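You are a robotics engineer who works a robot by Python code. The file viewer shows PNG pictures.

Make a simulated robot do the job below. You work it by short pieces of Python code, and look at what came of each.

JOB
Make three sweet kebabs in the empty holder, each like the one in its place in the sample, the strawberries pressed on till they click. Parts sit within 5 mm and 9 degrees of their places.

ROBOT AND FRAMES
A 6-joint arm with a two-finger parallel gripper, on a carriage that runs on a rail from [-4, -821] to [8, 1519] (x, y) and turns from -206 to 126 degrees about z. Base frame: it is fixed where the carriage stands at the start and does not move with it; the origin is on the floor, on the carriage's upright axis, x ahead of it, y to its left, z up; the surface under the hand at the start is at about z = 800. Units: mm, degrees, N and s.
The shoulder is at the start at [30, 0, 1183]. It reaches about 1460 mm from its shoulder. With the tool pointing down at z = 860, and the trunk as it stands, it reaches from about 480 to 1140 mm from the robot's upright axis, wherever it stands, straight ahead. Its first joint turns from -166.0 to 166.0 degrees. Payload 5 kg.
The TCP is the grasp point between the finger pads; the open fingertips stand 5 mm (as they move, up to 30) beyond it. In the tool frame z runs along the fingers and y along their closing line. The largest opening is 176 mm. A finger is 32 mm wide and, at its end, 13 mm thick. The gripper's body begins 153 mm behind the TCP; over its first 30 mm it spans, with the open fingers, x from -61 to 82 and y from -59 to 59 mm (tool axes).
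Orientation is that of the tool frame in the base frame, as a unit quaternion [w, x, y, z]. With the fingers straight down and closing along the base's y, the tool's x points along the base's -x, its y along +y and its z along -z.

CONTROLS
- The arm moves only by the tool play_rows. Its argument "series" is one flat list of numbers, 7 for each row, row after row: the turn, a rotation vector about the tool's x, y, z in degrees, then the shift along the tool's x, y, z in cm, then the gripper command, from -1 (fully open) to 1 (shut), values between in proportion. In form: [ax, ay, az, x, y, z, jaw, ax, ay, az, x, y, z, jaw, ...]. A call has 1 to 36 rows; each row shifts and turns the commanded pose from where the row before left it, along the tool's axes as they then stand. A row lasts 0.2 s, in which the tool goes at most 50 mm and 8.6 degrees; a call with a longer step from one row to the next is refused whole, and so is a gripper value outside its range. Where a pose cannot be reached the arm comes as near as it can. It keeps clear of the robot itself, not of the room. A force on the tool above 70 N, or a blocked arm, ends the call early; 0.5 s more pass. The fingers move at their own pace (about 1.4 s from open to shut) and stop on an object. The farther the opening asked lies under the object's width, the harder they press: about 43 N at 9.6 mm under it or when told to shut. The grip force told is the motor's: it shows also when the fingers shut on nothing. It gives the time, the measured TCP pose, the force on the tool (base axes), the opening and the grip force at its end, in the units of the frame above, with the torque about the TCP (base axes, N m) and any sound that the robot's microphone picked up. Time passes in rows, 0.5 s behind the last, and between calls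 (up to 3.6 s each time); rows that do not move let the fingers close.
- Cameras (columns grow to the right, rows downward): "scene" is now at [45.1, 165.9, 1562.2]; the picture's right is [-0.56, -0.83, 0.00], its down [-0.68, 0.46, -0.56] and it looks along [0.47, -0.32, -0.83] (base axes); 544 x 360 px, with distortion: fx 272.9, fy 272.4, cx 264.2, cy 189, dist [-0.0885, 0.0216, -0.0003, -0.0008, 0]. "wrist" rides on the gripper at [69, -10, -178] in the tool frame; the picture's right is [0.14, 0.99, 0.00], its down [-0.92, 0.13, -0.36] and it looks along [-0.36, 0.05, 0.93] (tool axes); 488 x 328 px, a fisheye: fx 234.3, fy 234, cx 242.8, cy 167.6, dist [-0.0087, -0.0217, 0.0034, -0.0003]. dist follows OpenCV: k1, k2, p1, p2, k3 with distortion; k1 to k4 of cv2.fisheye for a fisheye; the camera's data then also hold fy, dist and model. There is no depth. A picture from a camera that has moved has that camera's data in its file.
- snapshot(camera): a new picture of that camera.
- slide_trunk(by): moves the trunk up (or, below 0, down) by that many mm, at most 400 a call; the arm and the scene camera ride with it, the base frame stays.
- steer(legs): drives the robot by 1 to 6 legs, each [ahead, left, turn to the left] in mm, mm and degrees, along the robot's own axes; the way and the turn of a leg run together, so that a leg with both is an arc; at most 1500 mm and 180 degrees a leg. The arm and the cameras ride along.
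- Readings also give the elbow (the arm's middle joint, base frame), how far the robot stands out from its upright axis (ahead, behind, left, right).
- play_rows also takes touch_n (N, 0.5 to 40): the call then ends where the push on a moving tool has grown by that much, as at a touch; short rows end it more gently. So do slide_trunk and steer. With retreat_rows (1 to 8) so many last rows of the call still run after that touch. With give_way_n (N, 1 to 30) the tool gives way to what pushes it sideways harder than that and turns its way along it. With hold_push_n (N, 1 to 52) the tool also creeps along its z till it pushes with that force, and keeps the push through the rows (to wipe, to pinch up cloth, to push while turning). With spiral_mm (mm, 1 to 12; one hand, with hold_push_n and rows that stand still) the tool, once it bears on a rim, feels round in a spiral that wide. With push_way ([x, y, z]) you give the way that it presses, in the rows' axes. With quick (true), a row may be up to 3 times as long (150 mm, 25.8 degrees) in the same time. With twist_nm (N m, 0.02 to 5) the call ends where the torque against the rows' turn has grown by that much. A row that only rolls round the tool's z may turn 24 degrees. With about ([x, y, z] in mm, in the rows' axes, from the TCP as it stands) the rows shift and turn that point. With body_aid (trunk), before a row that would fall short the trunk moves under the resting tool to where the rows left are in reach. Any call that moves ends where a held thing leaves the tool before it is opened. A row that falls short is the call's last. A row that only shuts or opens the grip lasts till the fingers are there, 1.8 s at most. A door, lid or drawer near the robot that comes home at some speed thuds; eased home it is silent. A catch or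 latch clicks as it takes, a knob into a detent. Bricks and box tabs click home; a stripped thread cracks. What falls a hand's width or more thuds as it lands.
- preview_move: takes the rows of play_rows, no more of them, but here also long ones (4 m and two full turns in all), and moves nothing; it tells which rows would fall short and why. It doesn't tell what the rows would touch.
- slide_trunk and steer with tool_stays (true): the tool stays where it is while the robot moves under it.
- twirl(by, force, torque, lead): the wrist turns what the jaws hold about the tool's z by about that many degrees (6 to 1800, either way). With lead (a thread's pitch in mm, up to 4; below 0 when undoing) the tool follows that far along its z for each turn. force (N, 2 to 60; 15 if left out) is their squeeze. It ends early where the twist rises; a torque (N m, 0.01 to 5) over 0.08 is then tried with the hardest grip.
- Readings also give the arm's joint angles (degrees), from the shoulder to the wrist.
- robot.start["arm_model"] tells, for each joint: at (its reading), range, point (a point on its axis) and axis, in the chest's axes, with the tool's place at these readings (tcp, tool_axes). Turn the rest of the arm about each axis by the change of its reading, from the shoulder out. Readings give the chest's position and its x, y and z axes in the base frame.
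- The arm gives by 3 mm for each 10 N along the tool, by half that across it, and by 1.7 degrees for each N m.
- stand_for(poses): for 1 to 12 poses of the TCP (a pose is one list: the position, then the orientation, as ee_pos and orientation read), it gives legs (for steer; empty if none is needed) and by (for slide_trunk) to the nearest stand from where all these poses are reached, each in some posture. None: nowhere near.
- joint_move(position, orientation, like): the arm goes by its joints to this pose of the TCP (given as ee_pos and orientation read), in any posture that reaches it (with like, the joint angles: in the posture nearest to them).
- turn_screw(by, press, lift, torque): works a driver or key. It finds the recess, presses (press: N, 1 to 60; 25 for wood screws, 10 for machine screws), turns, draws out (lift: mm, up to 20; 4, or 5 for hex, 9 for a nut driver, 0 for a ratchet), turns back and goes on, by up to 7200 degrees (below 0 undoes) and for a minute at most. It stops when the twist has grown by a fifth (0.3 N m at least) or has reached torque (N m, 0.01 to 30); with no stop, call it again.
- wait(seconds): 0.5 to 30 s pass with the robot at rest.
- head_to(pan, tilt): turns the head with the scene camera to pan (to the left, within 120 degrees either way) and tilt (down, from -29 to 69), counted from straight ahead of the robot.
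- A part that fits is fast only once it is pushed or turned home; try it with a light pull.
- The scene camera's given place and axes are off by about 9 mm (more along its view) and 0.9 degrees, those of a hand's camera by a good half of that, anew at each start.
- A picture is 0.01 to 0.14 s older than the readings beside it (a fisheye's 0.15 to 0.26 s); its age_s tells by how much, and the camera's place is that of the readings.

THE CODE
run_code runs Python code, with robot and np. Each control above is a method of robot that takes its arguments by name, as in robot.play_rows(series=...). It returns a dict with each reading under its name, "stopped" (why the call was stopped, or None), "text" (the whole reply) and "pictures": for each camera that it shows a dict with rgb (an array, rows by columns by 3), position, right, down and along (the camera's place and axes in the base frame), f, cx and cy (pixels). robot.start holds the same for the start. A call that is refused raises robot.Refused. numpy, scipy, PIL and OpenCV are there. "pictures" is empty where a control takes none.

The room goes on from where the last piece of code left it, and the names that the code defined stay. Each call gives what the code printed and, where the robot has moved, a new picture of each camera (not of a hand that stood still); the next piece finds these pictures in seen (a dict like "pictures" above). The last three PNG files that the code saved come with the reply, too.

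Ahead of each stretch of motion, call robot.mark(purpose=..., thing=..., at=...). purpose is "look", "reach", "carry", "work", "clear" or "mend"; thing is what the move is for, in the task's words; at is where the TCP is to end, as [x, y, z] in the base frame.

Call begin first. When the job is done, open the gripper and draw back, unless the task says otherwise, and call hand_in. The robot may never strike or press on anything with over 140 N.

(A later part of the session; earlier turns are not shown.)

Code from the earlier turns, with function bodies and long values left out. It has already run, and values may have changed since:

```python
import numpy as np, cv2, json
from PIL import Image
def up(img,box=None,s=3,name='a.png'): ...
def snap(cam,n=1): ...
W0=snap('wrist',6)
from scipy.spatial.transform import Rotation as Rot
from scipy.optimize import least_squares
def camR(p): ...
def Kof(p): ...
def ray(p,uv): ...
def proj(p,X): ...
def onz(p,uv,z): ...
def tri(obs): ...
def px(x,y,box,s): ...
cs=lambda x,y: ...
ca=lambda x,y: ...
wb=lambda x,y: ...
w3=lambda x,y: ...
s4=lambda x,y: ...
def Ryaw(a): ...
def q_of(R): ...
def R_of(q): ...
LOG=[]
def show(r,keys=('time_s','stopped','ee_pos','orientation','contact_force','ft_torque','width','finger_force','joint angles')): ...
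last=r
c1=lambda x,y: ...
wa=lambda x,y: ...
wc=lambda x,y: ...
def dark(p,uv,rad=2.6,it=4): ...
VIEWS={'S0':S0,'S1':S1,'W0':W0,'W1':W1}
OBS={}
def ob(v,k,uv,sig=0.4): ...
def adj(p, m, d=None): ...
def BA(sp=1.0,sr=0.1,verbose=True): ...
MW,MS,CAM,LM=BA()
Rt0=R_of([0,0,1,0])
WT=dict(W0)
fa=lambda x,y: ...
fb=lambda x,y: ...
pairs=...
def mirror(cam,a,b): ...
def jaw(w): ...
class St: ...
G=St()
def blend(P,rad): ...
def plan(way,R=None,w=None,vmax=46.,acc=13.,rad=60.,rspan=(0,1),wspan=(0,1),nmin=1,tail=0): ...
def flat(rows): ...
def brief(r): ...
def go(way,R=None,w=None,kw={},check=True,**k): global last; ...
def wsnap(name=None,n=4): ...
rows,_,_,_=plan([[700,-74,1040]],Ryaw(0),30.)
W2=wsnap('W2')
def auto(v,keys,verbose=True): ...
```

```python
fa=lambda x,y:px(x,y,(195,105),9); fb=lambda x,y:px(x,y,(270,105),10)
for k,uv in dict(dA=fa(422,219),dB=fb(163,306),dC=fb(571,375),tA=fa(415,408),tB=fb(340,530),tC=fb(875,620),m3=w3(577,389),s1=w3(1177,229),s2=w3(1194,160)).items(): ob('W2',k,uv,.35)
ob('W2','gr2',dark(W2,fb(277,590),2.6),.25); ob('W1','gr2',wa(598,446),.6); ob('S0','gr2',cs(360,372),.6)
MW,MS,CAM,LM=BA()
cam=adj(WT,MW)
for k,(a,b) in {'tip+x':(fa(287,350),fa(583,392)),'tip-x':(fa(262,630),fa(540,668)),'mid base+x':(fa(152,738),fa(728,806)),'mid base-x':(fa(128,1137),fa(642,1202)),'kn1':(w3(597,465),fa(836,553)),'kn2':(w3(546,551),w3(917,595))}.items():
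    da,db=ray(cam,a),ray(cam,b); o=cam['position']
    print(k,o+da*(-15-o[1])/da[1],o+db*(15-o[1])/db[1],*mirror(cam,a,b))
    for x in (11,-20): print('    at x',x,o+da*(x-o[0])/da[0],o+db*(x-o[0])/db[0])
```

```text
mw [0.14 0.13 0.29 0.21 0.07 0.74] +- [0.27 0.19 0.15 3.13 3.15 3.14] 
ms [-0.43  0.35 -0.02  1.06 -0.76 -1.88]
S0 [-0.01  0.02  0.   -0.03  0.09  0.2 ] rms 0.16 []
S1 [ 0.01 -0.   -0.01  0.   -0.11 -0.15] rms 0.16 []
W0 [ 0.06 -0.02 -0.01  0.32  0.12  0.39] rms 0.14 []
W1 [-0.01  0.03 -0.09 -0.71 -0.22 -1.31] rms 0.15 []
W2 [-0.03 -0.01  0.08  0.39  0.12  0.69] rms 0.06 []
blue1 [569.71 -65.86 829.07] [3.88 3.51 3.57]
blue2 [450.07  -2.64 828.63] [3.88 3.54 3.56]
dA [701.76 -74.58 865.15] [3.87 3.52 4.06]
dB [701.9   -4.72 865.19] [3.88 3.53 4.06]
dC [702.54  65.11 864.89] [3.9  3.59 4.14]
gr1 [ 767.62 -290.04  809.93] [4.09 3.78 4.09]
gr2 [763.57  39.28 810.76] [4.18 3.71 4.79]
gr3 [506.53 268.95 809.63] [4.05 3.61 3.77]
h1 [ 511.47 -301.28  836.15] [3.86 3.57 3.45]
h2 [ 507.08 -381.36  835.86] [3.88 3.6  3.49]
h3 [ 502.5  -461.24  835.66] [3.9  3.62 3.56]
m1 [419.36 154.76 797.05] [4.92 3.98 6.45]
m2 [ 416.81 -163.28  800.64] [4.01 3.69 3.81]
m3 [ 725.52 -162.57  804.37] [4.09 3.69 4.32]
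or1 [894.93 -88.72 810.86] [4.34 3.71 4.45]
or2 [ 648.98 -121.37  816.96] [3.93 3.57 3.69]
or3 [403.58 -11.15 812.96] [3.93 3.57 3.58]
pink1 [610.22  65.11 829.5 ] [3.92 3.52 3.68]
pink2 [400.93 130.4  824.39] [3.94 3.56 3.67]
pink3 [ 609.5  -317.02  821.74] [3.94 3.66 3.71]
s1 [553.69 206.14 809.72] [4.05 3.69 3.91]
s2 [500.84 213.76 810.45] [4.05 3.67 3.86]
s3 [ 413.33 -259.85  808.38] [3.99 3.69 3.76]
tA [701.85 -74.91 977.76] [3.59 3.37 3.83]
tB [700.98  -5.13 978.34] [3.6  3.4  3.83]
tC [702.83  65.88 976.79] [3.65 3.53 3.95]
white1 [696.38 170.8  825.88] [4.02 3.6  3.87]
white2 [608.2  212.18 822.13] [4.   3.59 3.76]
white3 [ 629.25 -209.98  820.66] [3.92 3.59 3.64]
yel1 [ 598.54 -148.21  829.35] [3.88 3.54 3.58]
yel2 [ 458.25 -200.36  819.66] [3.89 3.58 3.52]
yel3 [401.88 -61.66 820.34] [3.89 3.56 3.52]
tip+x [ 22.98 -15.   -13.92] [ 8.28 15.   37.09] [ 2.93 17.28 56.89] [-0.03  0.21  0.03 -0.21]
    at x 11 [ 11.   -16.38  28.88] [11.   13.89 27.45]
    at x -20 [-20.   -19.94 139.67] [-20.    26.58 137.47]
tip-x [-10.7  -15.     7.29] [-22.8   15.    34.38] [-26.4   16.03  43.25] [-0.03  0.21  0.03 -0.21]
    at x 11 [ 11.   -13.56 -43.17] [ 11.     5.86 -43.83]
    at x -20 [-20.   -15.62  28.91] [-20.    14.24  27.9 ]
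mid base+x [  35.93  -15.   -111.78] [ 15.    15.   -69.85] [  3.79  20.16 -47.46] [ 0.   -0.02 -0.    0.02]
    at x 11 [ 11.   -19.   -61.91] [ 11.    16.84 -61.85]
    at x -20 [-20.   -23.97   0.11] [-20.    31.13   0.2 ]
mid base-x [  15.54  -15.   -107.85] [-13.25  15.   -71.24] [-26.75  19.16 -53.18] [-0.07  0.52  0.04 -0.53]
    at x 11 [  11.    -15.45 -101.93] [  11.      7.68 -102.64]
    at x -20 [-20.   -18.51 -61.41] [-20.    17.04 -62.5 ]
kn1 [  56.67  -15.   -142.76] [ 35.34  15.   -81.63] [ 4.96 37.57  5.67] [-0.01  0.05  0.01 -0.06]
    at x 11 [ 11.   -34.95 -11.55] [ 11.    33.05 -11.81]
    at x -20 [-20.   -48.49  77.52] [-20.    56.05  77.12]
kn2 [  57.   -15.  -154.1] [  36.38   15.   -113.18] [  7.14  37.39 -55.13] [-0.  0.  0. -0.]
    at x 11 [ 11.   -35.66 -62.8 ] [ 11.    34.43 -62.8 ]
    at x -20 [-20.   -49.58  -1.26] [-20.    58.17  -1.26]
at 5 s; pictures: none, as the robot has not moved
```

```python
FING=[(88.05,pairs['tip+x'],pairs['tip-x'],5.0),(88.05,pairs['dist+x'],pairs['dist-x'],None),(14.9,(fa(287,350),fa(583,392)),(fa(262,630),fa(540,668)),None)]
SYM=[pairs['knuckle1'],pairs['knuckle2'],(w3(597,465),fa(836,553)),(w3(546,551),w3(917,595))]
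def fingres(mw,y):
    cam=adj(WT,mw); o=[]; hw=y[0]
    for j,(h,pp,pm,z) in enumerate(FING):
        zz=y[1+j]
        P=np.array([[hw,-h,zz],[hw,h,zz],[-hw,-h,zz],[-hw,h,zz]])
        o+=list(((proj(cam,P)-np.array([pp[0],pp[1],pm[0],pm[1]]))/.6).ravel())
        if z is not None: o.append((zz-z)/.8)
    K=y[4:].reshape(-1,3)
    for (a,b),X in zip(SYM,K): o+=list(((proj(cam,np.array([X*[1,-1,1],X]))-np.array([a,b]))/.4).ravel())
    o+=[(K[0,0]-K[2,0])/.2,(K[1,0]-K[3,0])/.2,(K[0,1]-K[2,1]-73.15)/.5,(K[1,1]-K[3,1]-73.15)/.5]
    return np.array(o)
Y0=np.array([15.5,5,-36,30, 18,105,-42,18,105,-90,18,32,-17,18,32,-66.])
def BA(sp=0.9,sr=0.12,verbose=True,showk=None):
    vs=list(VIEWS); ks=sorted({k for (v,k) in OBS if sum(1 for (v2,k2) in OBS if k2==k)>=2})
    X0=np.array([tri([(VIEWS[v],OBS[(v,k)][0]) for v in vs if (v,k) in OBS])[0] for k in ks])
    idx={v:[i for i,k in enumerate(ks) if (v,k) in OBS] for v in vs}
    U={v:np.array([OBS[(v,ks[i])][0] for i in idx[v]]) for v in vs}; Sg={v:np.array([OBS[(v,ks[i])][1] for i in idx[v]]) for v in vs}
    nv=len(vs)
    def un(x): return x[:6],x[6:12],x[28:28+6*nv].reshape(-1,6),x[28+6*nv:].reshape(-1,3),x[12:28]
    def f(x):
        mw,ms,D,X,Y=un(x); o=[mw[:3]/.4,mw[3:]/3.5,ms[:3]/.6,ms[3:]/6,(D[:,:3]/sr).ravel(),(D[:,3:]/sp).ravel(),fingres(mw,Y)]
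        for j,v in enumerate(vs):
            if not idx[v]: continue
            q=adj(VIEWS[v],mw if v[0]=='W' else ms,D[j]); o.append(((proj(q,X[idx[v]])-U[v])/Sg[v][:,None]).ravel())
        return np.concatenate(o)
    s=least_squares(f,np.r_[np.zeros(12),Y0,np.zeros(6*nv),X0.ravel()],loss='soft_l1',f_scale=2.,x_scale='jac')
    mw,ms,D,X,Y=un(s.x); C=np.linalg.inv(s.jac.T@s.jac); sd=un(np.sqrt(np.diag(C)))
    CAM={v:adj(VIEWS[v],mw if v[0]=='W' else ms,D[j]) for j,v in enumerate(vs)}
    if verbose:
        print('mw',mw,'+-',sd[0],'cam in tool',adj(WT,mw)['position'],'\nms',ms,'\nY',Y,'fing rms',np.std(fingres(mw,Y)).round(2))
        for j,v in enumerate(vs):
            if not idx[v]: continue
            e=np.linalg.norm(proj(CAM[v],X[idx[v]])-U[v],axis=1); print(v,D[j],'rms',e.mean().round(2),[(ks[idx[v][i]],float(e[i].round(1))) for i in np.where(e>0.9)[0]])
        for i,k in enumerate(ks):
            if showk is None or k in showk: print(k,X[i],sd[3][i])
    return mw,ms,CAM,dict(zip(ks,X))
MW,MS,CAM,LM=BA()
```

```text
mw [ 0.46  0.15  0.34  1.54 -3.5   1.09] +- [0.23 0.12 0.06 0.42 0.79 0.92] cam in tool [  72.05   -8.87 -175.71] 
ms [-0.69  0.5  -0.08  0.97 -0.06 -3.57] 
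Y [ 15.3    4.94 -36.01  30.25  16.02 106.86 -36.97  16.18 107.31 -88.18  15.99  33.62 -11.73  16.19  34.28 -63.31] fing rms 0.53
S0 [-0.01  0.03 -0.   -0.07  0.11  0.19] rms 0.17 []
S1 [ 0.01  0.   -0.01  0.02 -0.11 -0.13] rms 0.16 []
W0 [ 0.1  -0.03 -0.    0.25  0.15  0.39] rms 0.13 []
W1 [-0.01  0.03 -0.09 -0.58 -0.18 -0.7 ] rms 0.15 []
W2 [-0.04 -0.02  0.08  0.35  0.02  0.21] rms 0.06 []
blue1 [564.24 -65.06 827.31] [1.36 1.07 1.78]
blue2 [444.68  -1.79 827.52] [1.44 1.31 1.96]
dA [696.49 -73.86 862.64] [1.44 1.12 2.42]
dB [696.66  -4.   862.71] [1.47 1.26 2.43]
dC [697.32  65.81 862.45] [1.52 1.51 2.57]
gr1 [ 761.93 -289.38  807.04] [1.68 1.33 2.24]
gr2 [758.07  39.98 807.92] [1.94 1.6  3.41]
gr3 [501.19 269.74 808.24] [1.69 1.74 2.09]
h1 [ 505.92 -300.43  834.68] [1.26 0.95 1.63]
h2 [ 501.47 -380.5   834.41] [1.27 0.97 1.65]
h3 [ 496.83 -460.35  834.26] [1.28 0.99 1.7 ]
m1 [413.9  155.61 796.07] [3.29 2.33 5.76]
m2 [ 411.19 -162.38  799.69] [1.63 1.4  2.45]
m3 [ 719.87 -161.87  801.72] [1.71 1.26 2.76]
or1 [889.37 -88.12 807.3 ] [2.21 1.3  2.64]
or2 [ 643.41 -120.61  814.75] [1.41 1.07 1.84]
or3 [398.1  -10.27 812.08] [1.53 1.33 2.07]
pink1 [604.83  65.88 827.55] [1.46 1.32 1.93]
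pink2 [395.61 131.26 823.53] [1.6  1.54 2.14]
pink3 [ 603.84 -316.23  819.75] [1.37 1.12 1.88]
s1 [548.29 206.91 808.08] [1.7  1.84 2.32]
s2 [495.46 214.56 809.09] [1.72 1.81 2.3 ]
s3 [ 407.69 -258.93  807.43] [1.57 1.3  2.38]
tA [697.19 -74.18 975.23] [1.14 0.94 2.04]
tB [696.35  -4.4  975.86] [1.17 1.15 2.08]
tC [698.22  66.6  974.32] [1.28 1.6  2.3 ]
white1 [691.02 171.49 823.48] [1.62 1.59 2.06]
white2 [602.87 212.91 820.18] [1.59 1.63 1.98]
white3 [ 623.64 -209.22  818.55] [1.37 1.04 1.77]
yel1 [ 593.03 -147.43  827.42] [1.33 1.01 1.74]
yel2 [ 452.68 -199.48  818.47] [1.37 1.06 1.91]
yel3 [396.42 -60.77 819.48] [1.45 1.25 2.  ]
at 5 s; pictures: none, as the robot has not moved
```

```python
robot.mark(purpose='reach',thing='skewer',at=[697,-74.5,915])
r=go([[697,-74.5,1015],[697,-74.5,915]],w=20.,wspan=(0.3,1),vmax=30,acc=10,tail=1)
W3=wsnap('W3'); up(W3['rgb'],None,3,'a.png'); up(W3['rgb'],(200,110,290,230),10,'b.png')
```

```text
time_s: 7.8 | ee_pos: [696.6, -73.6, 915.8] | orientation: [-0.001, 0.001, 1.0, 0.001] | contact_force: [-0.2, 0.5, -0.2] | ft_torque: [0.0, 0.01, 0.01] | width: 20.1 | finger_force: 0.0 | joint angles: [36.5, 46.9, 0.0, 95.6, 0.1, 37.6, -36.4] | joints allow a turn about the tool's z of: [210.0, -130.0]
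  rows 9 cmd [697.  -74.5 915. ] meas-cmd [-0.4  0.9  0.8] rot [ 0.11  0.11 -0.11]
  cam in cmd tool [  69.    -8.7 -176.7]
at 8 s; pictures: scene, wrist, a.png, b.png
```

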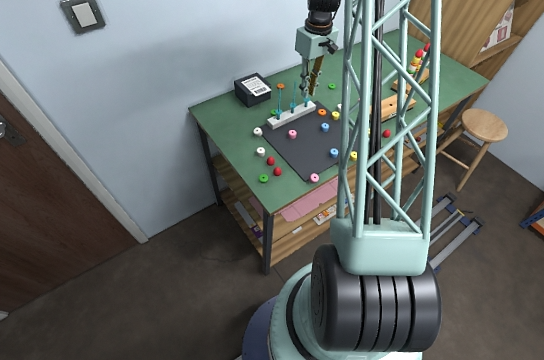

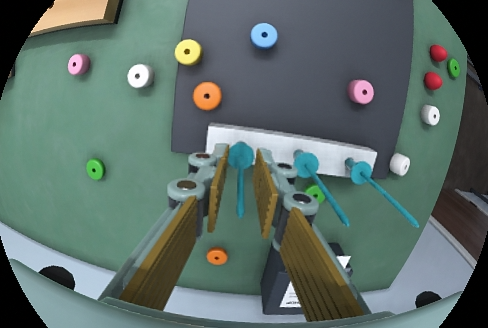

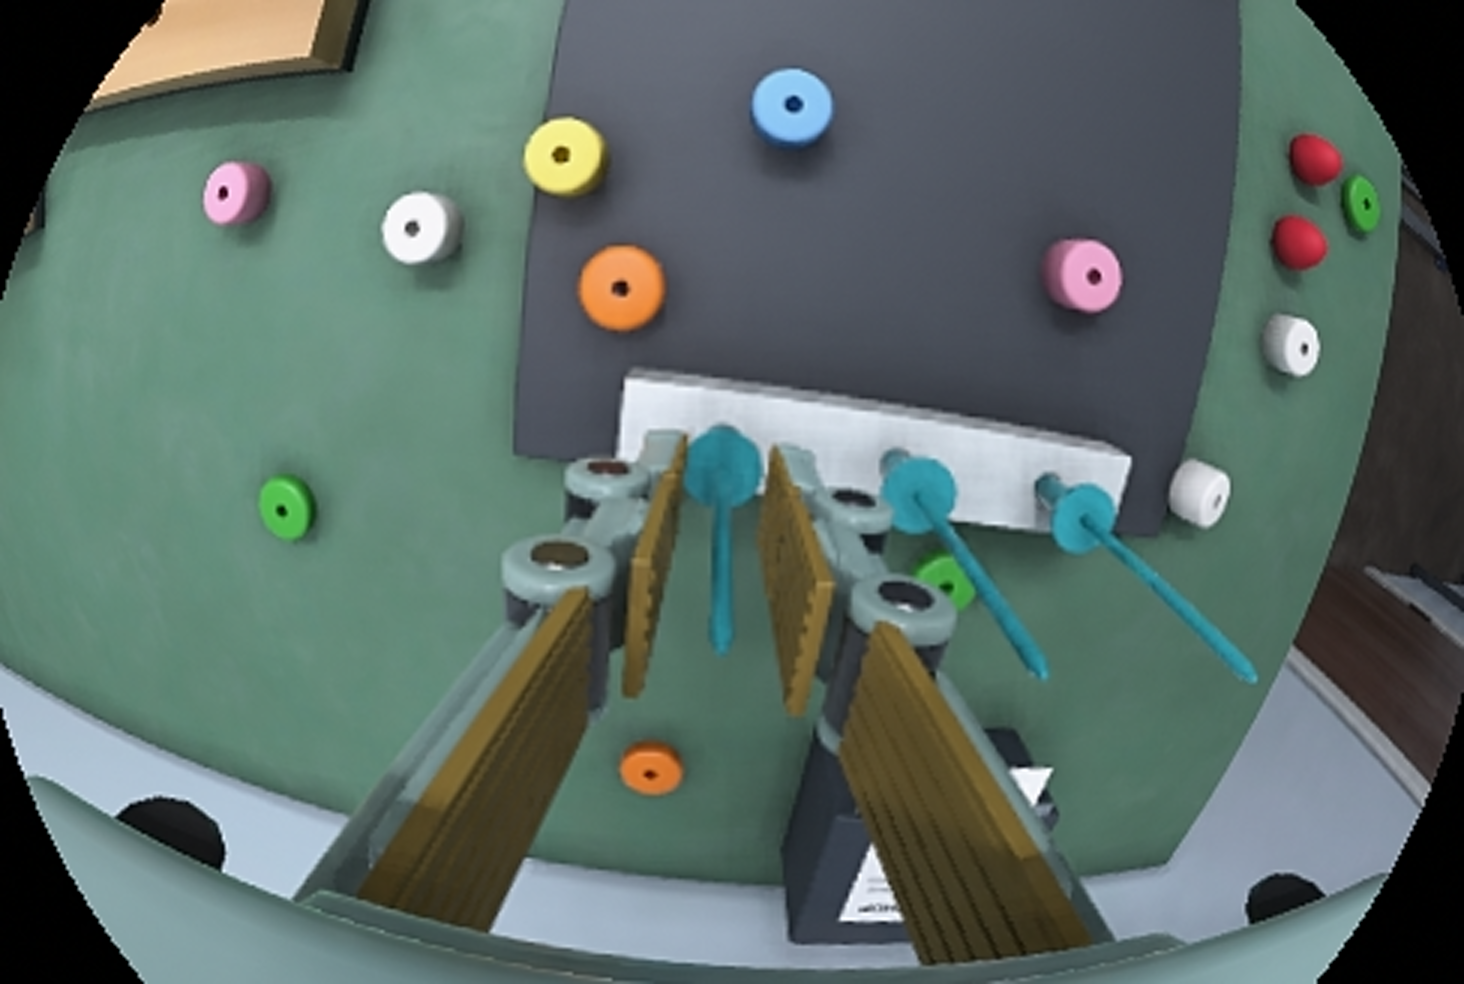

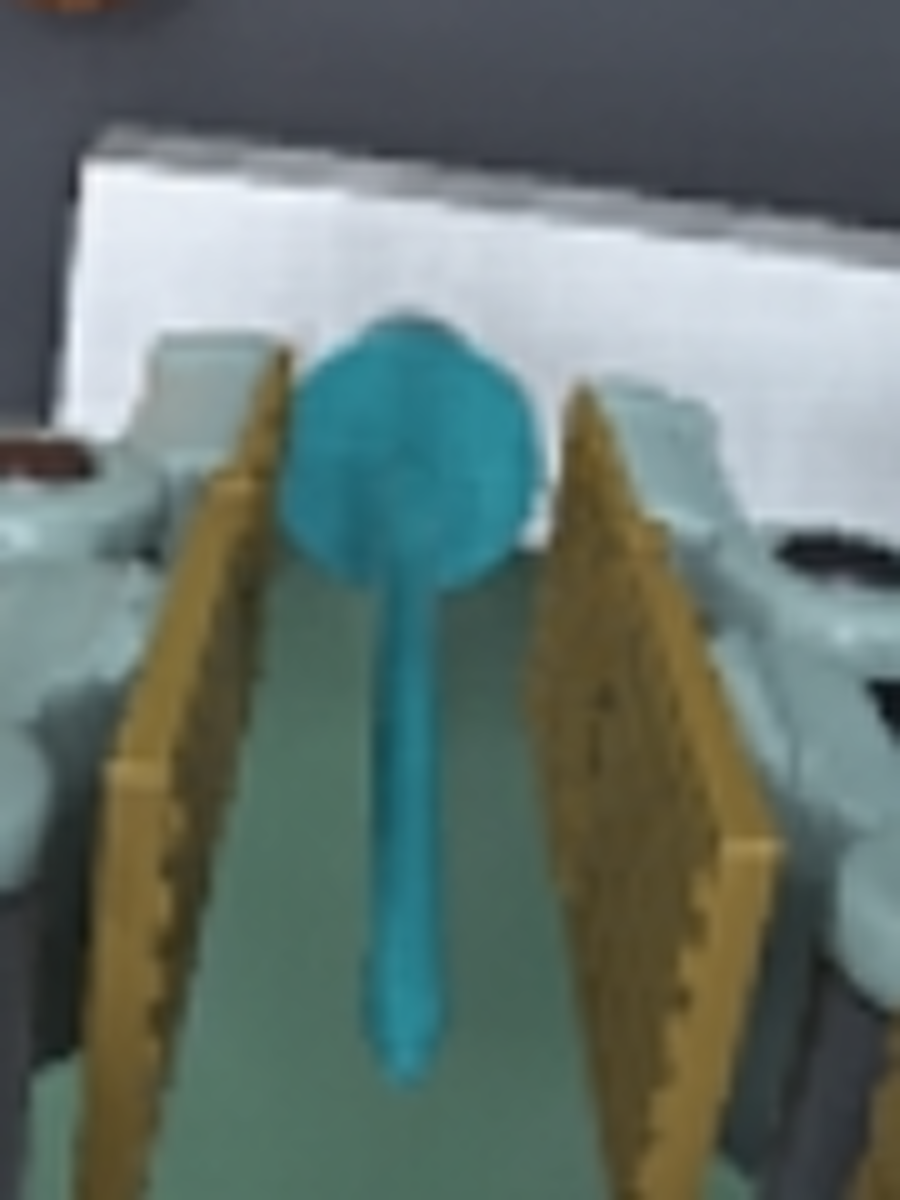

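```python
W3b=wsnap(); up(W3b['rgb'],(200,110,290,230),10,'b.png')
print(W3b['position'],W3['position'],np.abs(W3b['rgb'].astype(int)-W3['rgb']).mean())
t=robot.snapshot(camera='wrist'); print(t['text'])
```

```text
cam in cmd tool [  69.    -8.7 -176.7]
[ 628.   -83.2 1091.7] [ 628.   -83.2 1091.7] 3.369837481673997
taken
at 8 s; pictures: b.png
```

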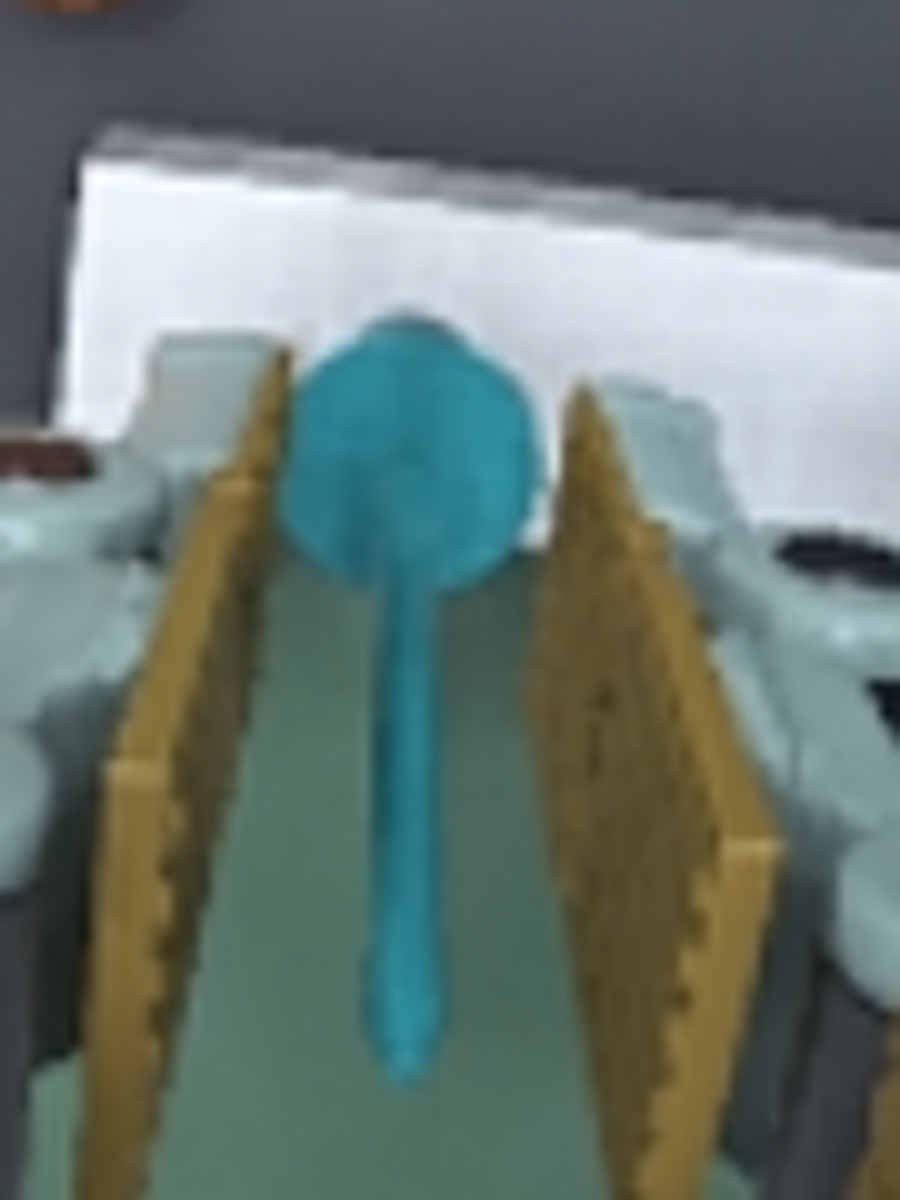

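```python
fb=lambda x,y:px(x,y,(200,110),10)
def teal(p):
    a=p['rgb'].astype(float); return (a[...,2]-a[...,0])/(a.sum(2)/3+20)
def edgefit(p,F,X0,r0,axis=(0,0,1),arc=None,sign=1,cam=None,n=60,span=2.5,it=3,fixr=False,fixz=True,dbg=None):
    # fit a circle (centre X0, radius r0, normal axis) to the strongest edge of feature image F (inside high if sign=1)
    from scipy.ndimage import map_coordinates
    cam=cam or adj(p,MW); X=np.array(X0,float); r=r0; ax=np.array(axis,float); ax/=np.linalg.norm(ax)
    e1=np.cross([0,1,0],ax); e1/=np.linalg.norm(e1); e2=np.cross(ax,e1)
    th=np.linspace(0,2*np.pi,n,endpoint=False) if arc is None else np.radians(np.concatenate([np.arange(a,b,360/n) for a,b in arc]))
    circ=lambda X,r,t=th:X+r*(np.outer(np.cos(t),e1)+np.outer(np.sin(t),e2))
    for i in range(it):
        uv=proj(cam,circ(X,r)); tg=proj(cam,circ(X,r,th+1e-3))-uv; tg/=np.linalg.norm(tg,axis=1)[:,None]
        nn=np.c_[tg[:,1],-tg[:,0]]; nn*=np.sign(((uv-proj(cam,X))*nn).sum(1))[:,None]
        s=np.arange(-span,span+.01,.1); P=uv[:,None]+s[None,:,None]*nn[:,None]
        sm=lambda Q:map_coordinates(F,[Q[...,1],Q[...,0]],order=3,mode='nearest')
        g=sign*(sm(P-.6*nn[:,None])-sm(P+.6*nn[:,None])); j=g.argmax(1); wt=np.clip(g.max(1),0,None); wt=np.clip(wt/np.median(wt),0,1)*((j>0)&(j<len(s)-1))
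        E=uv+s[j][:,None]*nn
        def f(x): return wt*((proj(cam,circ(X+[x[0],x[1],0],r if fixr else x[2]))-E)*nn).sum(1)
        so=least_squares(f,[0,0,r],loss='soft_l1',f_scale=.3); X=X+[so.x[0],so.x[1],0]; r=r if fixr else so.x[2]
    if dbg is not None: dbg.append((E,proj(cam,circ(X,r))))
    return X,r,proj(cam,X),float(np.sqrt(np.mean(so.fun**2)))
auto('W3',['pink3','white3','yel1','or2','blue1','pink1','gr1','or1','white1','white2','gr3','gr2'],False)
for v in ('W2','W3'):
    for k in 'ABC':
        X,rr,uv,e=edgefit(VIEWS[v],teal(VIEWS[v]),LM['d'+k],12.3,span=2); print(v,k,X,rr,uv,e); ob(v,'d'+k,uv,.3)
up(W3['rgb'],(330,200,430,240),12,'a.png')
ob('W3','tA',fb(405,1075),.5); ob('W3','m3',w3(514,455),.4)
```

```text
W2 A [696.24 -73.79 862.64] 13.532857370071376 [241.36 129.02] 0.4645404299068019
W2 B [697.51  -4.04 862.71] 14.098421297319288 [285.67 135.88] 0.5054524773049234
W2 C [698.23  66.16 862.45] 14.292058688345078 [326.64 142.73] 0.34630920210192084
W3 A [698.47 -73.51 862.64] 13.798977840852164 [240.05 156.37] 0.5611521728857995
W3 B [699.09  -3.53 862.71] 14.143036912591242 [305.55 165.33] 0.4060531195581215
W3 C [699.54  66.39 862.45] 14.56296176389726 [360.39 173.08] 0.45163230306183083
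at 8 s; pictures: a.png
```

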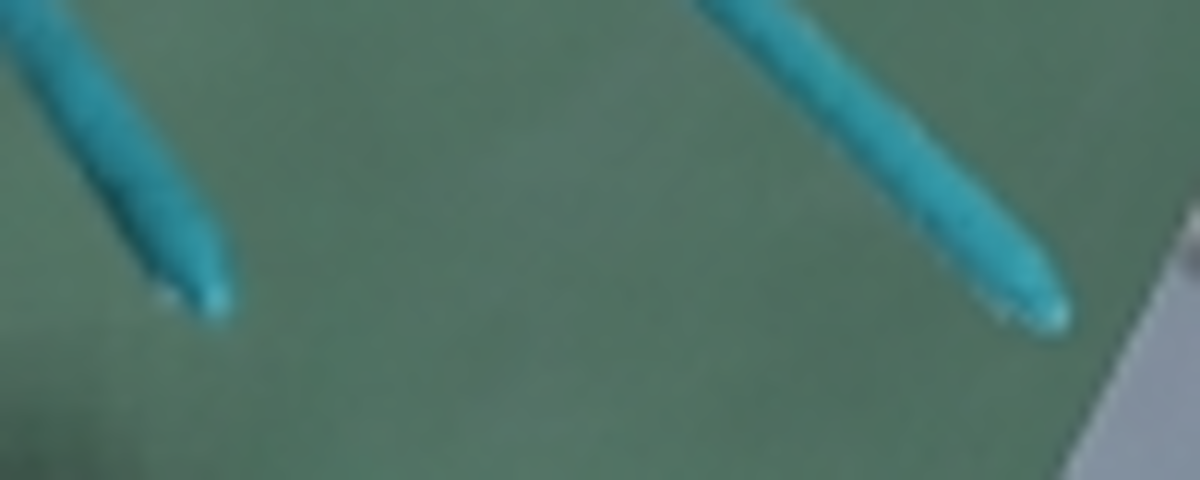

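```python
ob('W3','tB',px(215,308,(330,200),12),.4); ob('W3','tC',px(1055,320,(330,200),12),.4); ob('W3','tA',fb(405,1072),.4)
MW,MS,CAM,LM=BA()
def tool_of(cam):
    # true tool pose from a fitted camera
    c=adj(WT,MW); R=camR(cam)@camR(c).T; return np.array(cam['position'])-R@c['position'],R
for v in ('W2','W3'):
    p,R=tool_of(CAM[v]); print(v,p,VIEWS[v]['cmd_p'],VIEWS[v]['ee'],np.degrees(Rot.from_matrix(R@VIEWS[v]['cmd_R'].T).as_rotvec()),R.T@(LM['dA']-p),R.T@(LM['tA']-p))
```

```text
mw [ 0.39  0.14  0.35  1.61 -3.7   1.11] +- [0.2  0.11 0.06 0.38 0.71 0.92] cam in tool [  72.24   -8.83 -175.62] 
ms [-0.61  0.46 -0.04  0.93  1.07 -3.7 ] 
Y [ 15.31   4.92 -35.98  30.11  16.06 106.83 -36.98  16.28 107.28 -88.18  16.03  33.59 -11.84  16.3   34.25 -63.39] fing rms 0.54
S0 [-0.01  0.03 -0.   -0.08  0.06  0.17] rms 0.19 []
S1 [ 0.01 -0.   -0.01  0.02 -0.05 -0.12] rms 0.18 []
W0 [ 0.09 -0.04 -0.01  0.36  0.06  0.37] rms 0.14 []
W1 [-0.02  0.01 -0.1  -0.38 -0.03 -0.83] rms 0.19 []
W2 [-0.04 -0.06  0.09  0.66  0.3   0.36] rms 0.14 []
W3 [ 0.03  0.06 -0.02 -0.56 -0.35 -0.01] rms 0.14 []
blue1 [565.15 -64.8  826.82] [1.02 0.8  1.58]
blue2 [445.43  -1.51 826.95] [1.15 1.09 1.82]
dA [697.66 -73.75 862.55] [1.11 0.79 2.25]
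dB [698.66  -3.58 861.93] [1.12 0.99 2.17]
dC [699.15  66.5  861.88] [1.14 1.27 2.08]
gr1 [ 762.94 -289.4   807.04] [1.31 1.15 1.92]
gr2 [759.14  40.66 806.69] [1.6  1.36 2.87]
gr3 [502.   270.15 807.58] [1.28 1.44 1.84]
h1 [ 506.62 -300.39  834.27] [1.   0.8  1.49]
h2 [ 502.15 -380.52  834.01] [1.02 0.85 1.51]
h3 [ 497.49 -460.43  833.9 ] [1.05 0.89 1.56]
m1 [414.66 156.06 795.55] [3.15 2.17 5.71]
m2 [ 411.91 -162.21  799.08] [1.38 1.26 2.34]
m3 [ 721.   -162.15  802.59] [1.37 1.05 2.58]
or1 [890.58 -88.13 807.17] [1.92 0.99 2.31]
or2 [ 644.05 -120.41  814.65] [1.05 0.8  1.64]
or3 [398.83  -9.98 811.44] [1.23 1.11 1.94]
pink1 [605.78  66.18 827.19] [1.07 1.04 1.69]
pink2 [396.36 131.66 822.87] [1.29 1.3  2.  ]
pink3 [ 604.71 -316.25  819.17] [1.05 0.97 1.61]
s1 [549.15 207.3  807.69] [1.35 1.59 2.16]
s2 [496.28 214.97 808.61] [1.37 1.57 2.14]
s3 [ 408.37 -258.84  806.83] [1.33 1.19 2.27]
tA [697.84 -73.54 974.65] [0.98 0.69 1.67]
tB [697.2   -4.34 975.98] [0.95 0.93 1.59]
tC [698.77  66.9  974.44] [0.97 1.24 1.59]
white1 [691.64 172.04 824.97] [1.22 1.33 1.8 ]
white2 [603.81 213.28 819.54] [1.19 1.35 1.73]
white3 [ 624.47 -209.22  818.48] [1.03 0.83 1.55]
yel1 [ 593.92 -147.24  826.99] [1.   0.77 1.54]
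yel2 [ 453.4  -199.35  817.94] [1.1  0.9  1.78]
yel3 [397.13 -60.52 818.84] [1.16 1.05 1.86]
W2 [ 699.04  -73.05 1039.94] [ 700.  -74. 1040.] [ 699.1  -72.8 1040.3] [-0.12  0.17 -0.15] [  0.84  -0.33 177.39] [ 1.   -0.36 65.29]
W3 [696.02 -73.05 913.55] [697.  -74.5 915. ] [696.6 -73.6 915.8] [ 0.21  0.14 -0.12] [-1.77 -0.88 50.99] [ -1.67  -0.27 -61.11]
at 8 s; pictures: none, as the robot has not moved
```

```python
def grip(w,shift=None,tail=0):
    global last
    rows=[]
    if shift is not None:
        d=G.R.T@np.array(shift,float)/10; rows.append([0,0,0,*d,jaw(G.w)]); G.p=G.p+np.array(shift,float)
    rows+=[[0]*6+[jaw(w)]]*(1+tail)
    r=robot.play_rows(series=flat(rows)); last=r; G.w=w; brief(r); return r
def plan(way,R=None,w=None,vmax=46.,acc=13.,rad=60.,rspan=(0,1),wat=0.,nmin=1,tail=0):
    R=G.R if R is None else R; w=G.w if w is None else w
    C=blend([G.p]+list(way),rad); s=np.r_[0,np.cumsum(np.linalg.norm(np.diff(C,axis=0),axis=1))]; L=s[-1]
    rv=Rot.from_matrix(G.R.T@R).as_rotvec()
    n=max(nmin,1)
    while True:
        k=np.arange(n)+.5; v=np.minimum(np.minimum(k,n-k)*acc,vmax)
        u=np.r_[0,np.cumsum(v)]/v.sum()
        t=np.clip((np.arange(n+1)/n-rspan[0])/(rspan[1]-rspan[0]),0,1); a=0.6*t+0.4*t*t*(3-2*t)
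        if v.sum()>=L and np.diff(a).max()*np.degrees(np.linalg.norm(rv))<=8.4: break
        n+=1
    Pn=np.array([np.interp(u*L,s,C[:,j]) for j in range(3)]).T if L>1e-6 else np.repeat([G.p],n+1,0)
    Rn=[G.R@Rot.from_rotvec(rv*x).as_matrix() for x in a]
    rows=[]
    for i in range(n):
        rows.append(list(np.degrees(Rot.from_matrix(Rn[i].T@Rn[i+1]).as_rotvec()))+list(Rn[i].T@(Pn[i+1]-Pn[i])/10)+[jaw(w if i/n>=wat else G.w)])
    for i in range(tail): rows.append([0]*6+[jaw(w)])
    G.Pn=Pn; G.Rn=Rn
    return np.array(rows),Pn[-1],R,w
grip(0.,shift=[1.0,-0.6,0])
robot.mark(purpose='carry',thing='skewer',at=[497.5,-460.5,918])
p0=G.p.copy()
r=go([[p0[0],p0[1],1000],[560,-440,1000],[497.5,-461,975]],rad=[40,60],tail=2)
W4=wsnap('W4'); up(W4['rgb'],None,3,'a.png'); up(W4['rgb'],(200,110,290,230),10,'b.png')
```

```text
time_s: 8.7 | ee_pos: [699.6, -75.5, 915.5] | orientation: [-0.001, 0.001, 1.0, 0.001] | contact_force: [0.1, -0.5, 0.3] | ft_torque: [0.01, 0.0, 0.01] | width: 4.7 | finger_force: 39.4 | joint angles: [36.5, 47.0, 0.0, 95.5, 0.1, 37.7, -36.4] | joints allow a turn about the tool's z of: [210.0, -130.0]
time_s: 12.2 | ee_pos: [497.4, -459.5, 977.3] | orientation: [-0.001, 0.001, 1.0, 0.001] | contact_force: [-0.1, -0.2, 0.2] | mean force: [-0.08, 0.03, 0.31] | ft_torque: [0.01, -0.01, 0.0] | width: 4.7 | finger_force: 38.8 | joint angles: [62.1, 56.1, 0.0, 64.2, 0.0, 59.9, -61.9] | joints allow a turn about the tool's z of: [230.0, -110.0]
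  rows 17 cmd [ 497.5 -461.   975. ] meas-cmd [-0.1  1.5  2.3] rot [ 0.11  0.11 -0.11]
  cam in cmd tool [  70.    -8.6 -178.5]
at 12 s; pictures: scene, wrist, a.png, b.png
```

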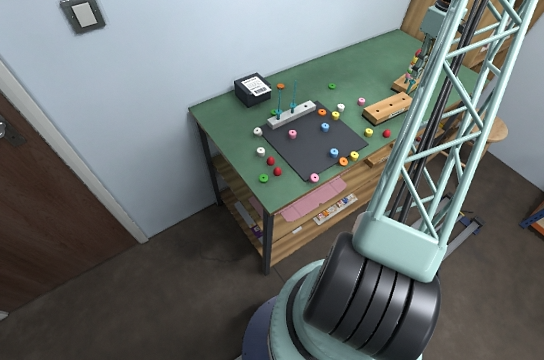

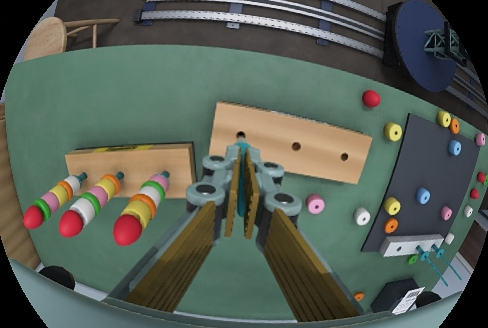

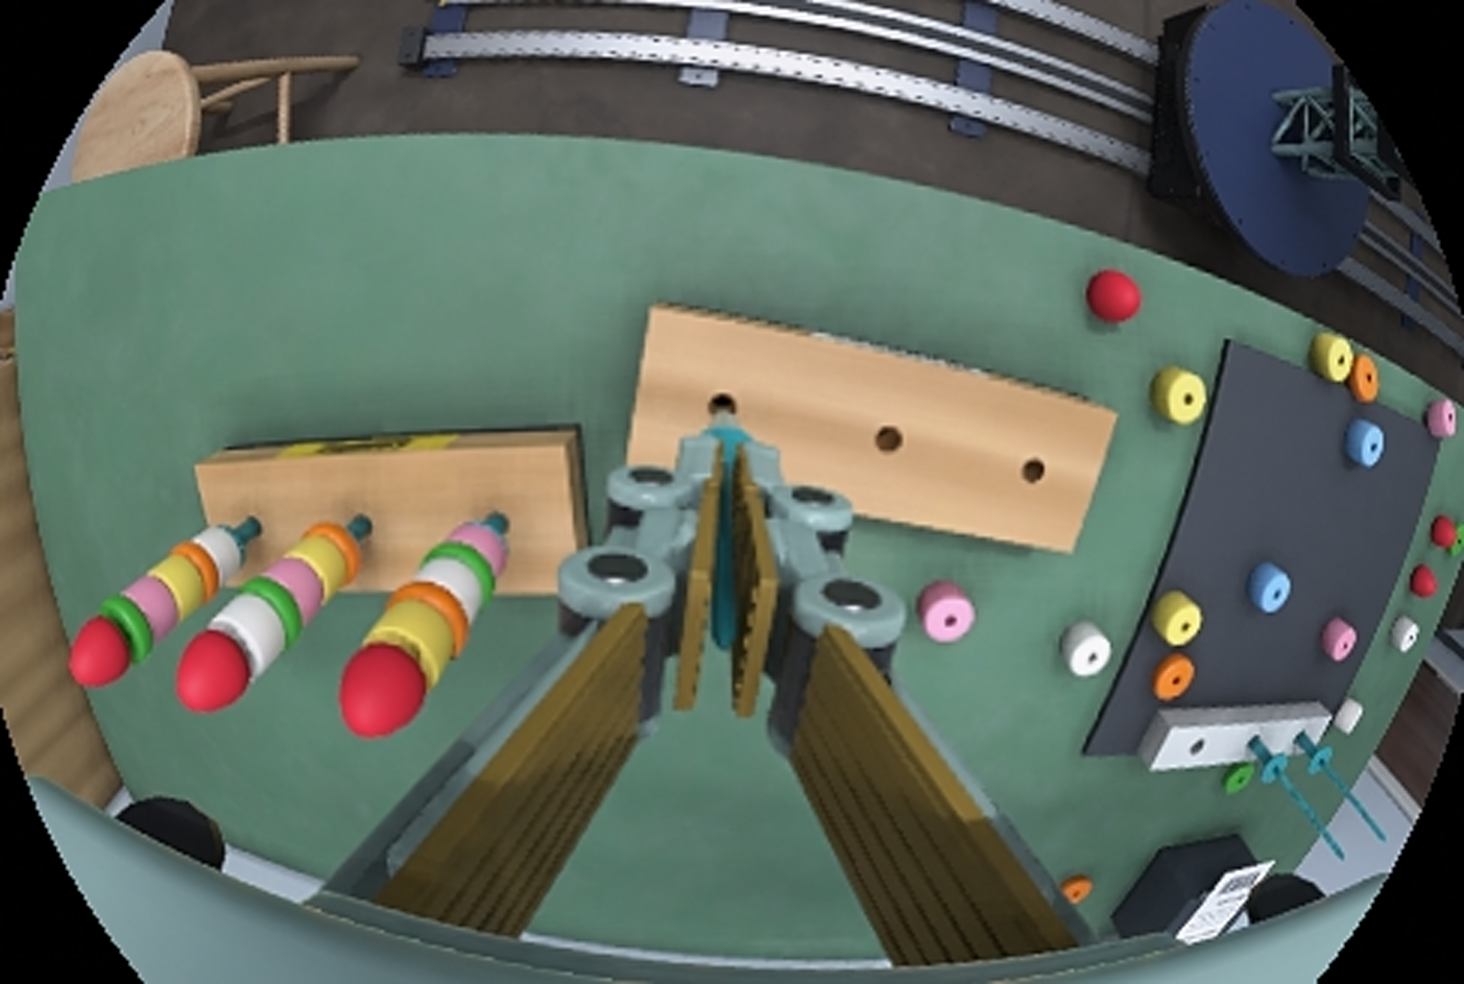

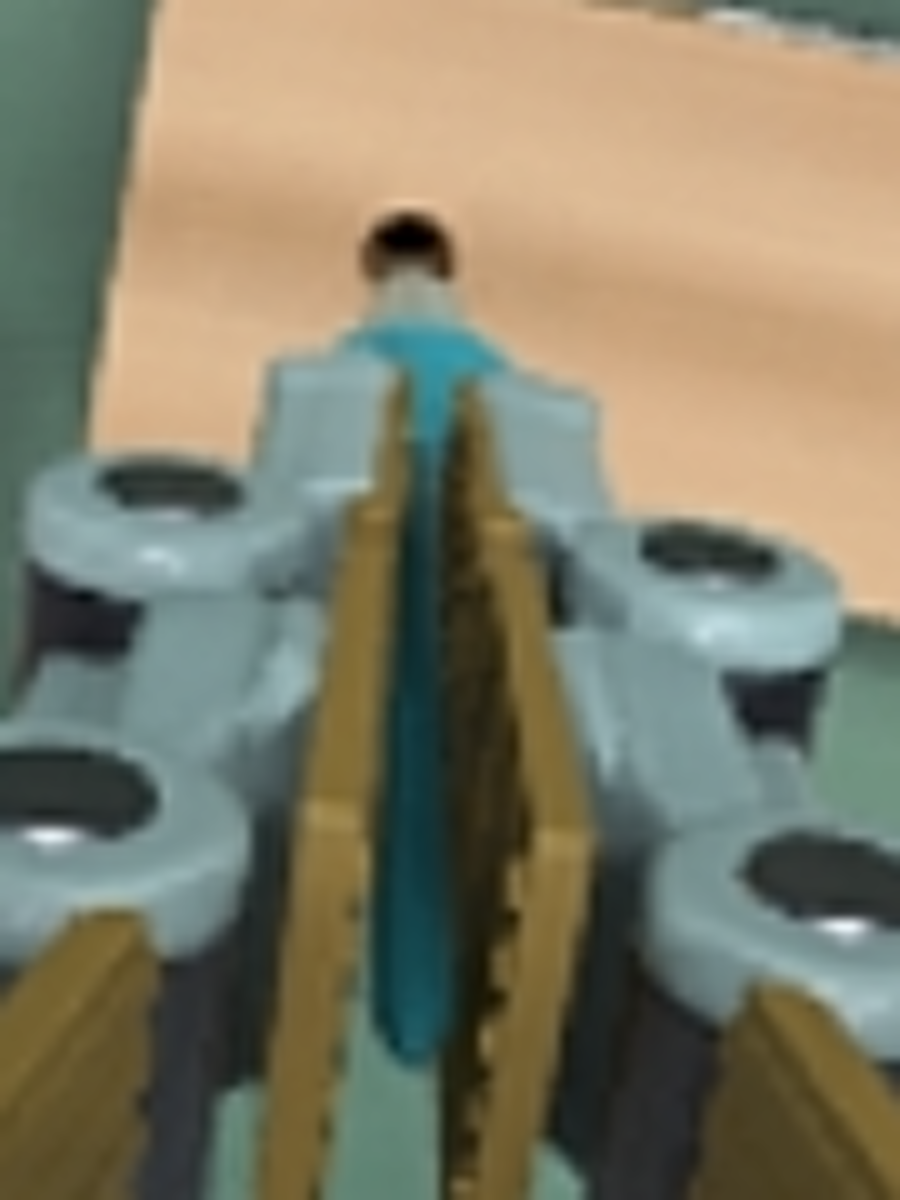

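```python
def pnp(p,obs,sp=1.0,sr=0.2):
    base=adj(p,MW); ks=list(obs)
    def f(d):
        q=adj(p,MW,d); return np.r_[d[:3]/sr,d[3:]/sp,((proj(q,np.array([LM[k] for k in ks]))-np.array([obs[k] for k in ks]))/.25).ravel()]
    s=least_squares(f,np.zeros(6),loss='soft_l1',f_scale=2.); return adj(p,MW,s.x),s.x,np.abs(s.fun[6:]).mean()*.25
def overlay(p,box,s,curves,name='b.png',pts=()):
    img=p['rgb'][box[1]:box[3],box[0]:box[2]]; im=cv2.resize(img,None,fx=s,fy=s,interpolation=cv2.INTER_CUBIC).copy()
    T=lambda uv:(np.array(uv)-box[:2]+.5)*s-.5
    for uv,c in curves:
        for u in T(uv): cv2.circle(im,(int(round(u[0])),int(round(u[1]))),1,c,-1)
    for uv,c in pts:
        u=T(uv); cv2.drawMarker(im,(int(round(u[0])),int(round(u[1]))),c,cv2.MARKER_CROSS,9,1)
    Image.fromarray(im).save(name); return im
def circ(X,r,n=48,ax=(0,0,1)):
    ax=np.array(ax,float); ax/=np.linalg.norm(ax); e1=np.cross([0,1,0],ax); e1/=np.linalg.norm(e1); e2=np.cross(ax,e1)
    t=np.linspace(0,2*np.pi,n,endpoint=False); return np.array(X)+r*(np.outer(np.cos(t),e1)+np.outer(np.sin(t),e2))
auto('W4',['h1','h2','pink3','white3','yel1','or2','blue1','yel2','yel3','blue2','pink1'],False)
gray=lambda p:p['rgb'].astype(float).mean(2)
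for k,arc in (('h1',None),('h2',None),('h3',[(70,290)])):
    X,rr,uv,e=edgefit(W4,gray(W4),LM[k],5.7,sign=-1,arc=arc,span=2,fixr=False); print(k,X,rr,uv,e); ob('W4',k,uv,.2 if k!='h3' else .3)
ob('W4','m2',w3(1227,340),.5); ob('W4','m3',w3(1084,753),.5)
MW,MS,CAM,LM=BA(showk=['h1','h2','h3','dA','tA'])
CT=adj(WT,MW)
p,R=tool_of(CAM['W4']); print('tool',p,np.degrees(Rot.from_matrix(R@G.R.T).as_rotvec()),'h3 in tool',R.T@(LM['h3']-p))
cur=[(proj(CAM['W4'],circ(LM['h3'],5.7)),(0,255,0)),(proj(CT,circ([-.7,0,51],14)),(255,0,0)),(proj(CT,circ([-.7,0,106],5)),(0,0,255))]
overlay(W4,(225,125,260,160),28,cur); overlay(W4,(225,125,260,160),28,[],'a.png')
print(proj(CT,[-.7,0,-61]),fb(412,1058))
```

```text
h1 [ 505.78 -299.94  834.27] 6.145742855772534 [344.  156.6] 0.1100205915690266
h2 [ 500.94 -379.85  834.01] 6.344036844528727 [295.79 145.97] 0.18763670101017216
h3 [ 496.67 -460.38  833.9 ] 6.339108839014427 [240.25 135.44] 0.14883099400640068
mw [ 0.4   0.13  0.35  1.64 -3.69  1.12] +- [0.19 0.11 0.06 0.37 0.69 0.92] cam in tool [  72.22   -8.8  -175.61] 
ms [-0.66  0.43 -0.01  1.32  0.35 -4.07] 
Y [ 15.31   4.93 -35.96  30.13  16.06 106.83 -36.97  16.28 107.26 -88.18  16.03  33.59 -11.82  16.3   34.24 -63.39] fing rms 0.54
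S0 [-0.01  0.04 -0.   -0.08  0.03  0.13] rms 0.21 []
S1 [ 0.02 -0.01 -0.01  0.02 -0.03 -0.07] rms 0.2 []
W0 [ 0.07 -0.02 -0.01  0.24  0.11  0.34] rms 0.15 []
W1 [ 0.    0.02 -0.1  -0.53 -0.08 -1.03] rms 0.21 []
W2 [-0.02 -0.05  0.09  0.61  0.36  0.34] rms 0.14 []
W3 [ 0.06  0.08 -0.02 -0.62 -0.29 -0.06] rms 0.16 []
W4 [-0.06 -0.05 -0.02  0.36 -0.1   0.22] rms 0.31 [('pink1', 1.8)]
dA [697.59 -73.56 862.25] [1.08 0.77 2.22]
h1 [ 506.44 -300.31  834.03] [0.9  0.69 1.38]
h2 [ 501.8  -380.35  833.8 ] [0.91 0.69 1.42]
h3 [ 497.3  -460.58  833.45] [0.94 0.73 1.51]
tA [697.78 -73.41 974.5 ] [0.96 0.68 1.65]
tool [ 496.55 -459.61  975.61] [ 0.09  0.11 -0.16] h3 in tool [ -1.01  -1.19 142.16]
[240.43 215.42] [240.75 215.35]
at 12 s; pictures: b.png, a.png
```

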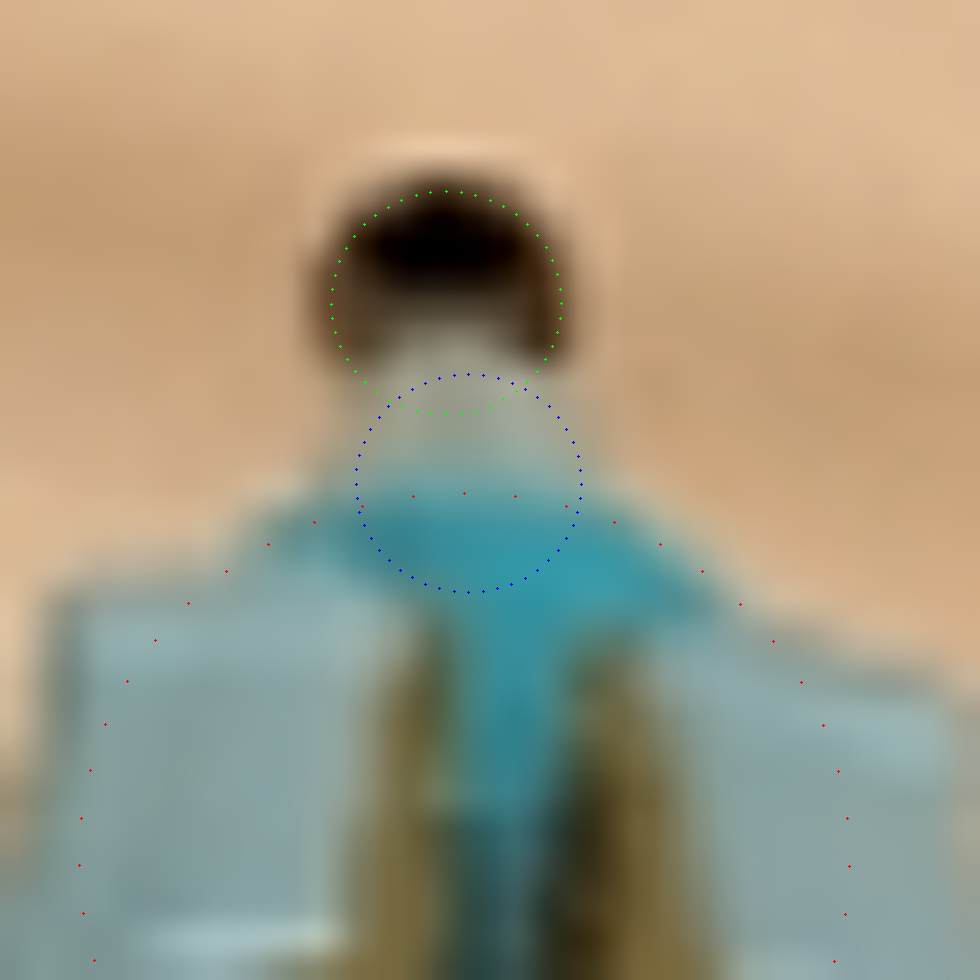

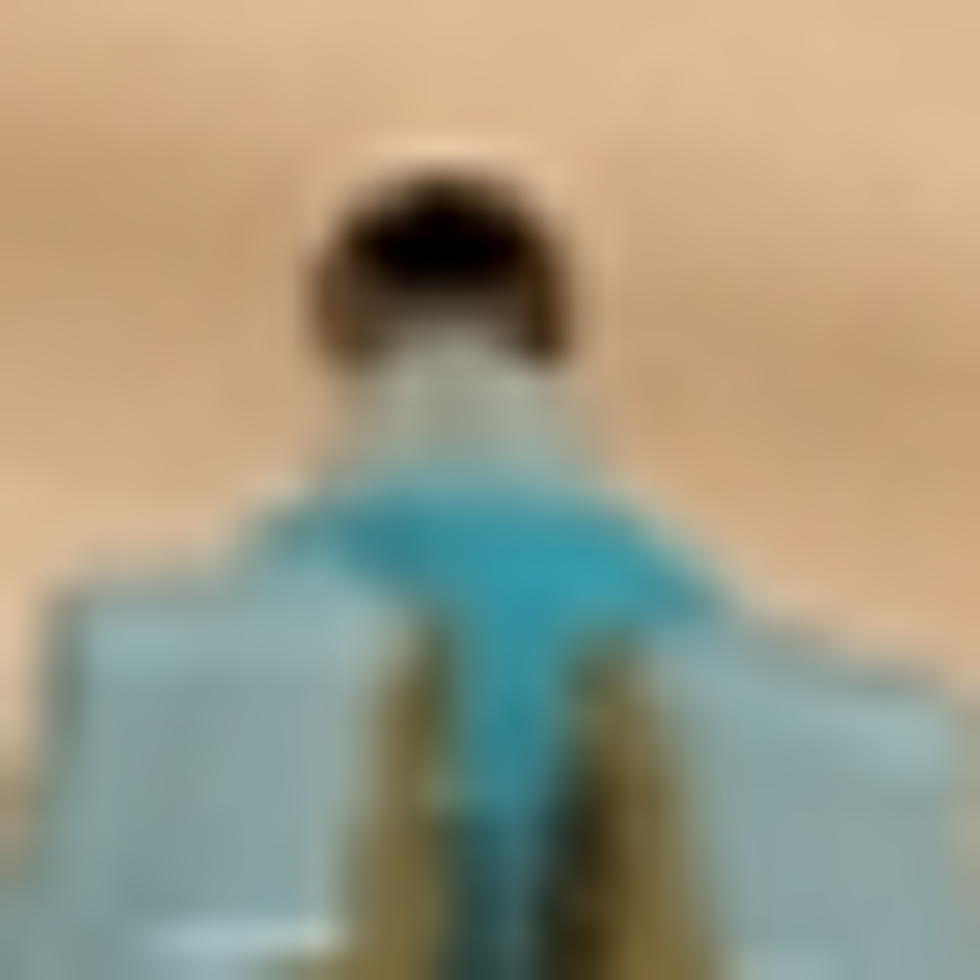

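```python
hb=p+R@np.array([-.7,-.1,112]); d=LM['h3']-hb; print(d)
tx,ty=G.p[0]+d[0],G.p[1]+d[1]
r=go([[tx,ty,960],[tx,ty,906]],rad=5,vmax=5,acc=5,kw=dict(touch_n=4))
```

```text
[  0.25  -1.05 -30.17]
time_s: 15.5 | ee_pos: [498.1, -461.2, 918.5] | orientation: [0.0, 0.001, 1.0, 0.0] | contact_force: [0.8, 1.9, 1.2] | ft_torque: [0.16, -0.03, 0.01] | width: 4.7 | finger_force: 39.2 | joint angles: [62.1, 59.0, 0.0, 65.2, 0.0, 55.8, -62.0] | joints allow a turn about the tool's z of: [230.0, -110.0] | stopped in row 14: the force on the tool changed by as much as was asked; the commanded pose now lies on the row's line, as far along as the tool got
  rows 15 cmd [ 498.1 -461.2  918.5] meas-cmd [0. 0. 0.] rot [ 0.    0.   -0.11]
at 16 s; pictures: scene, wrist
```

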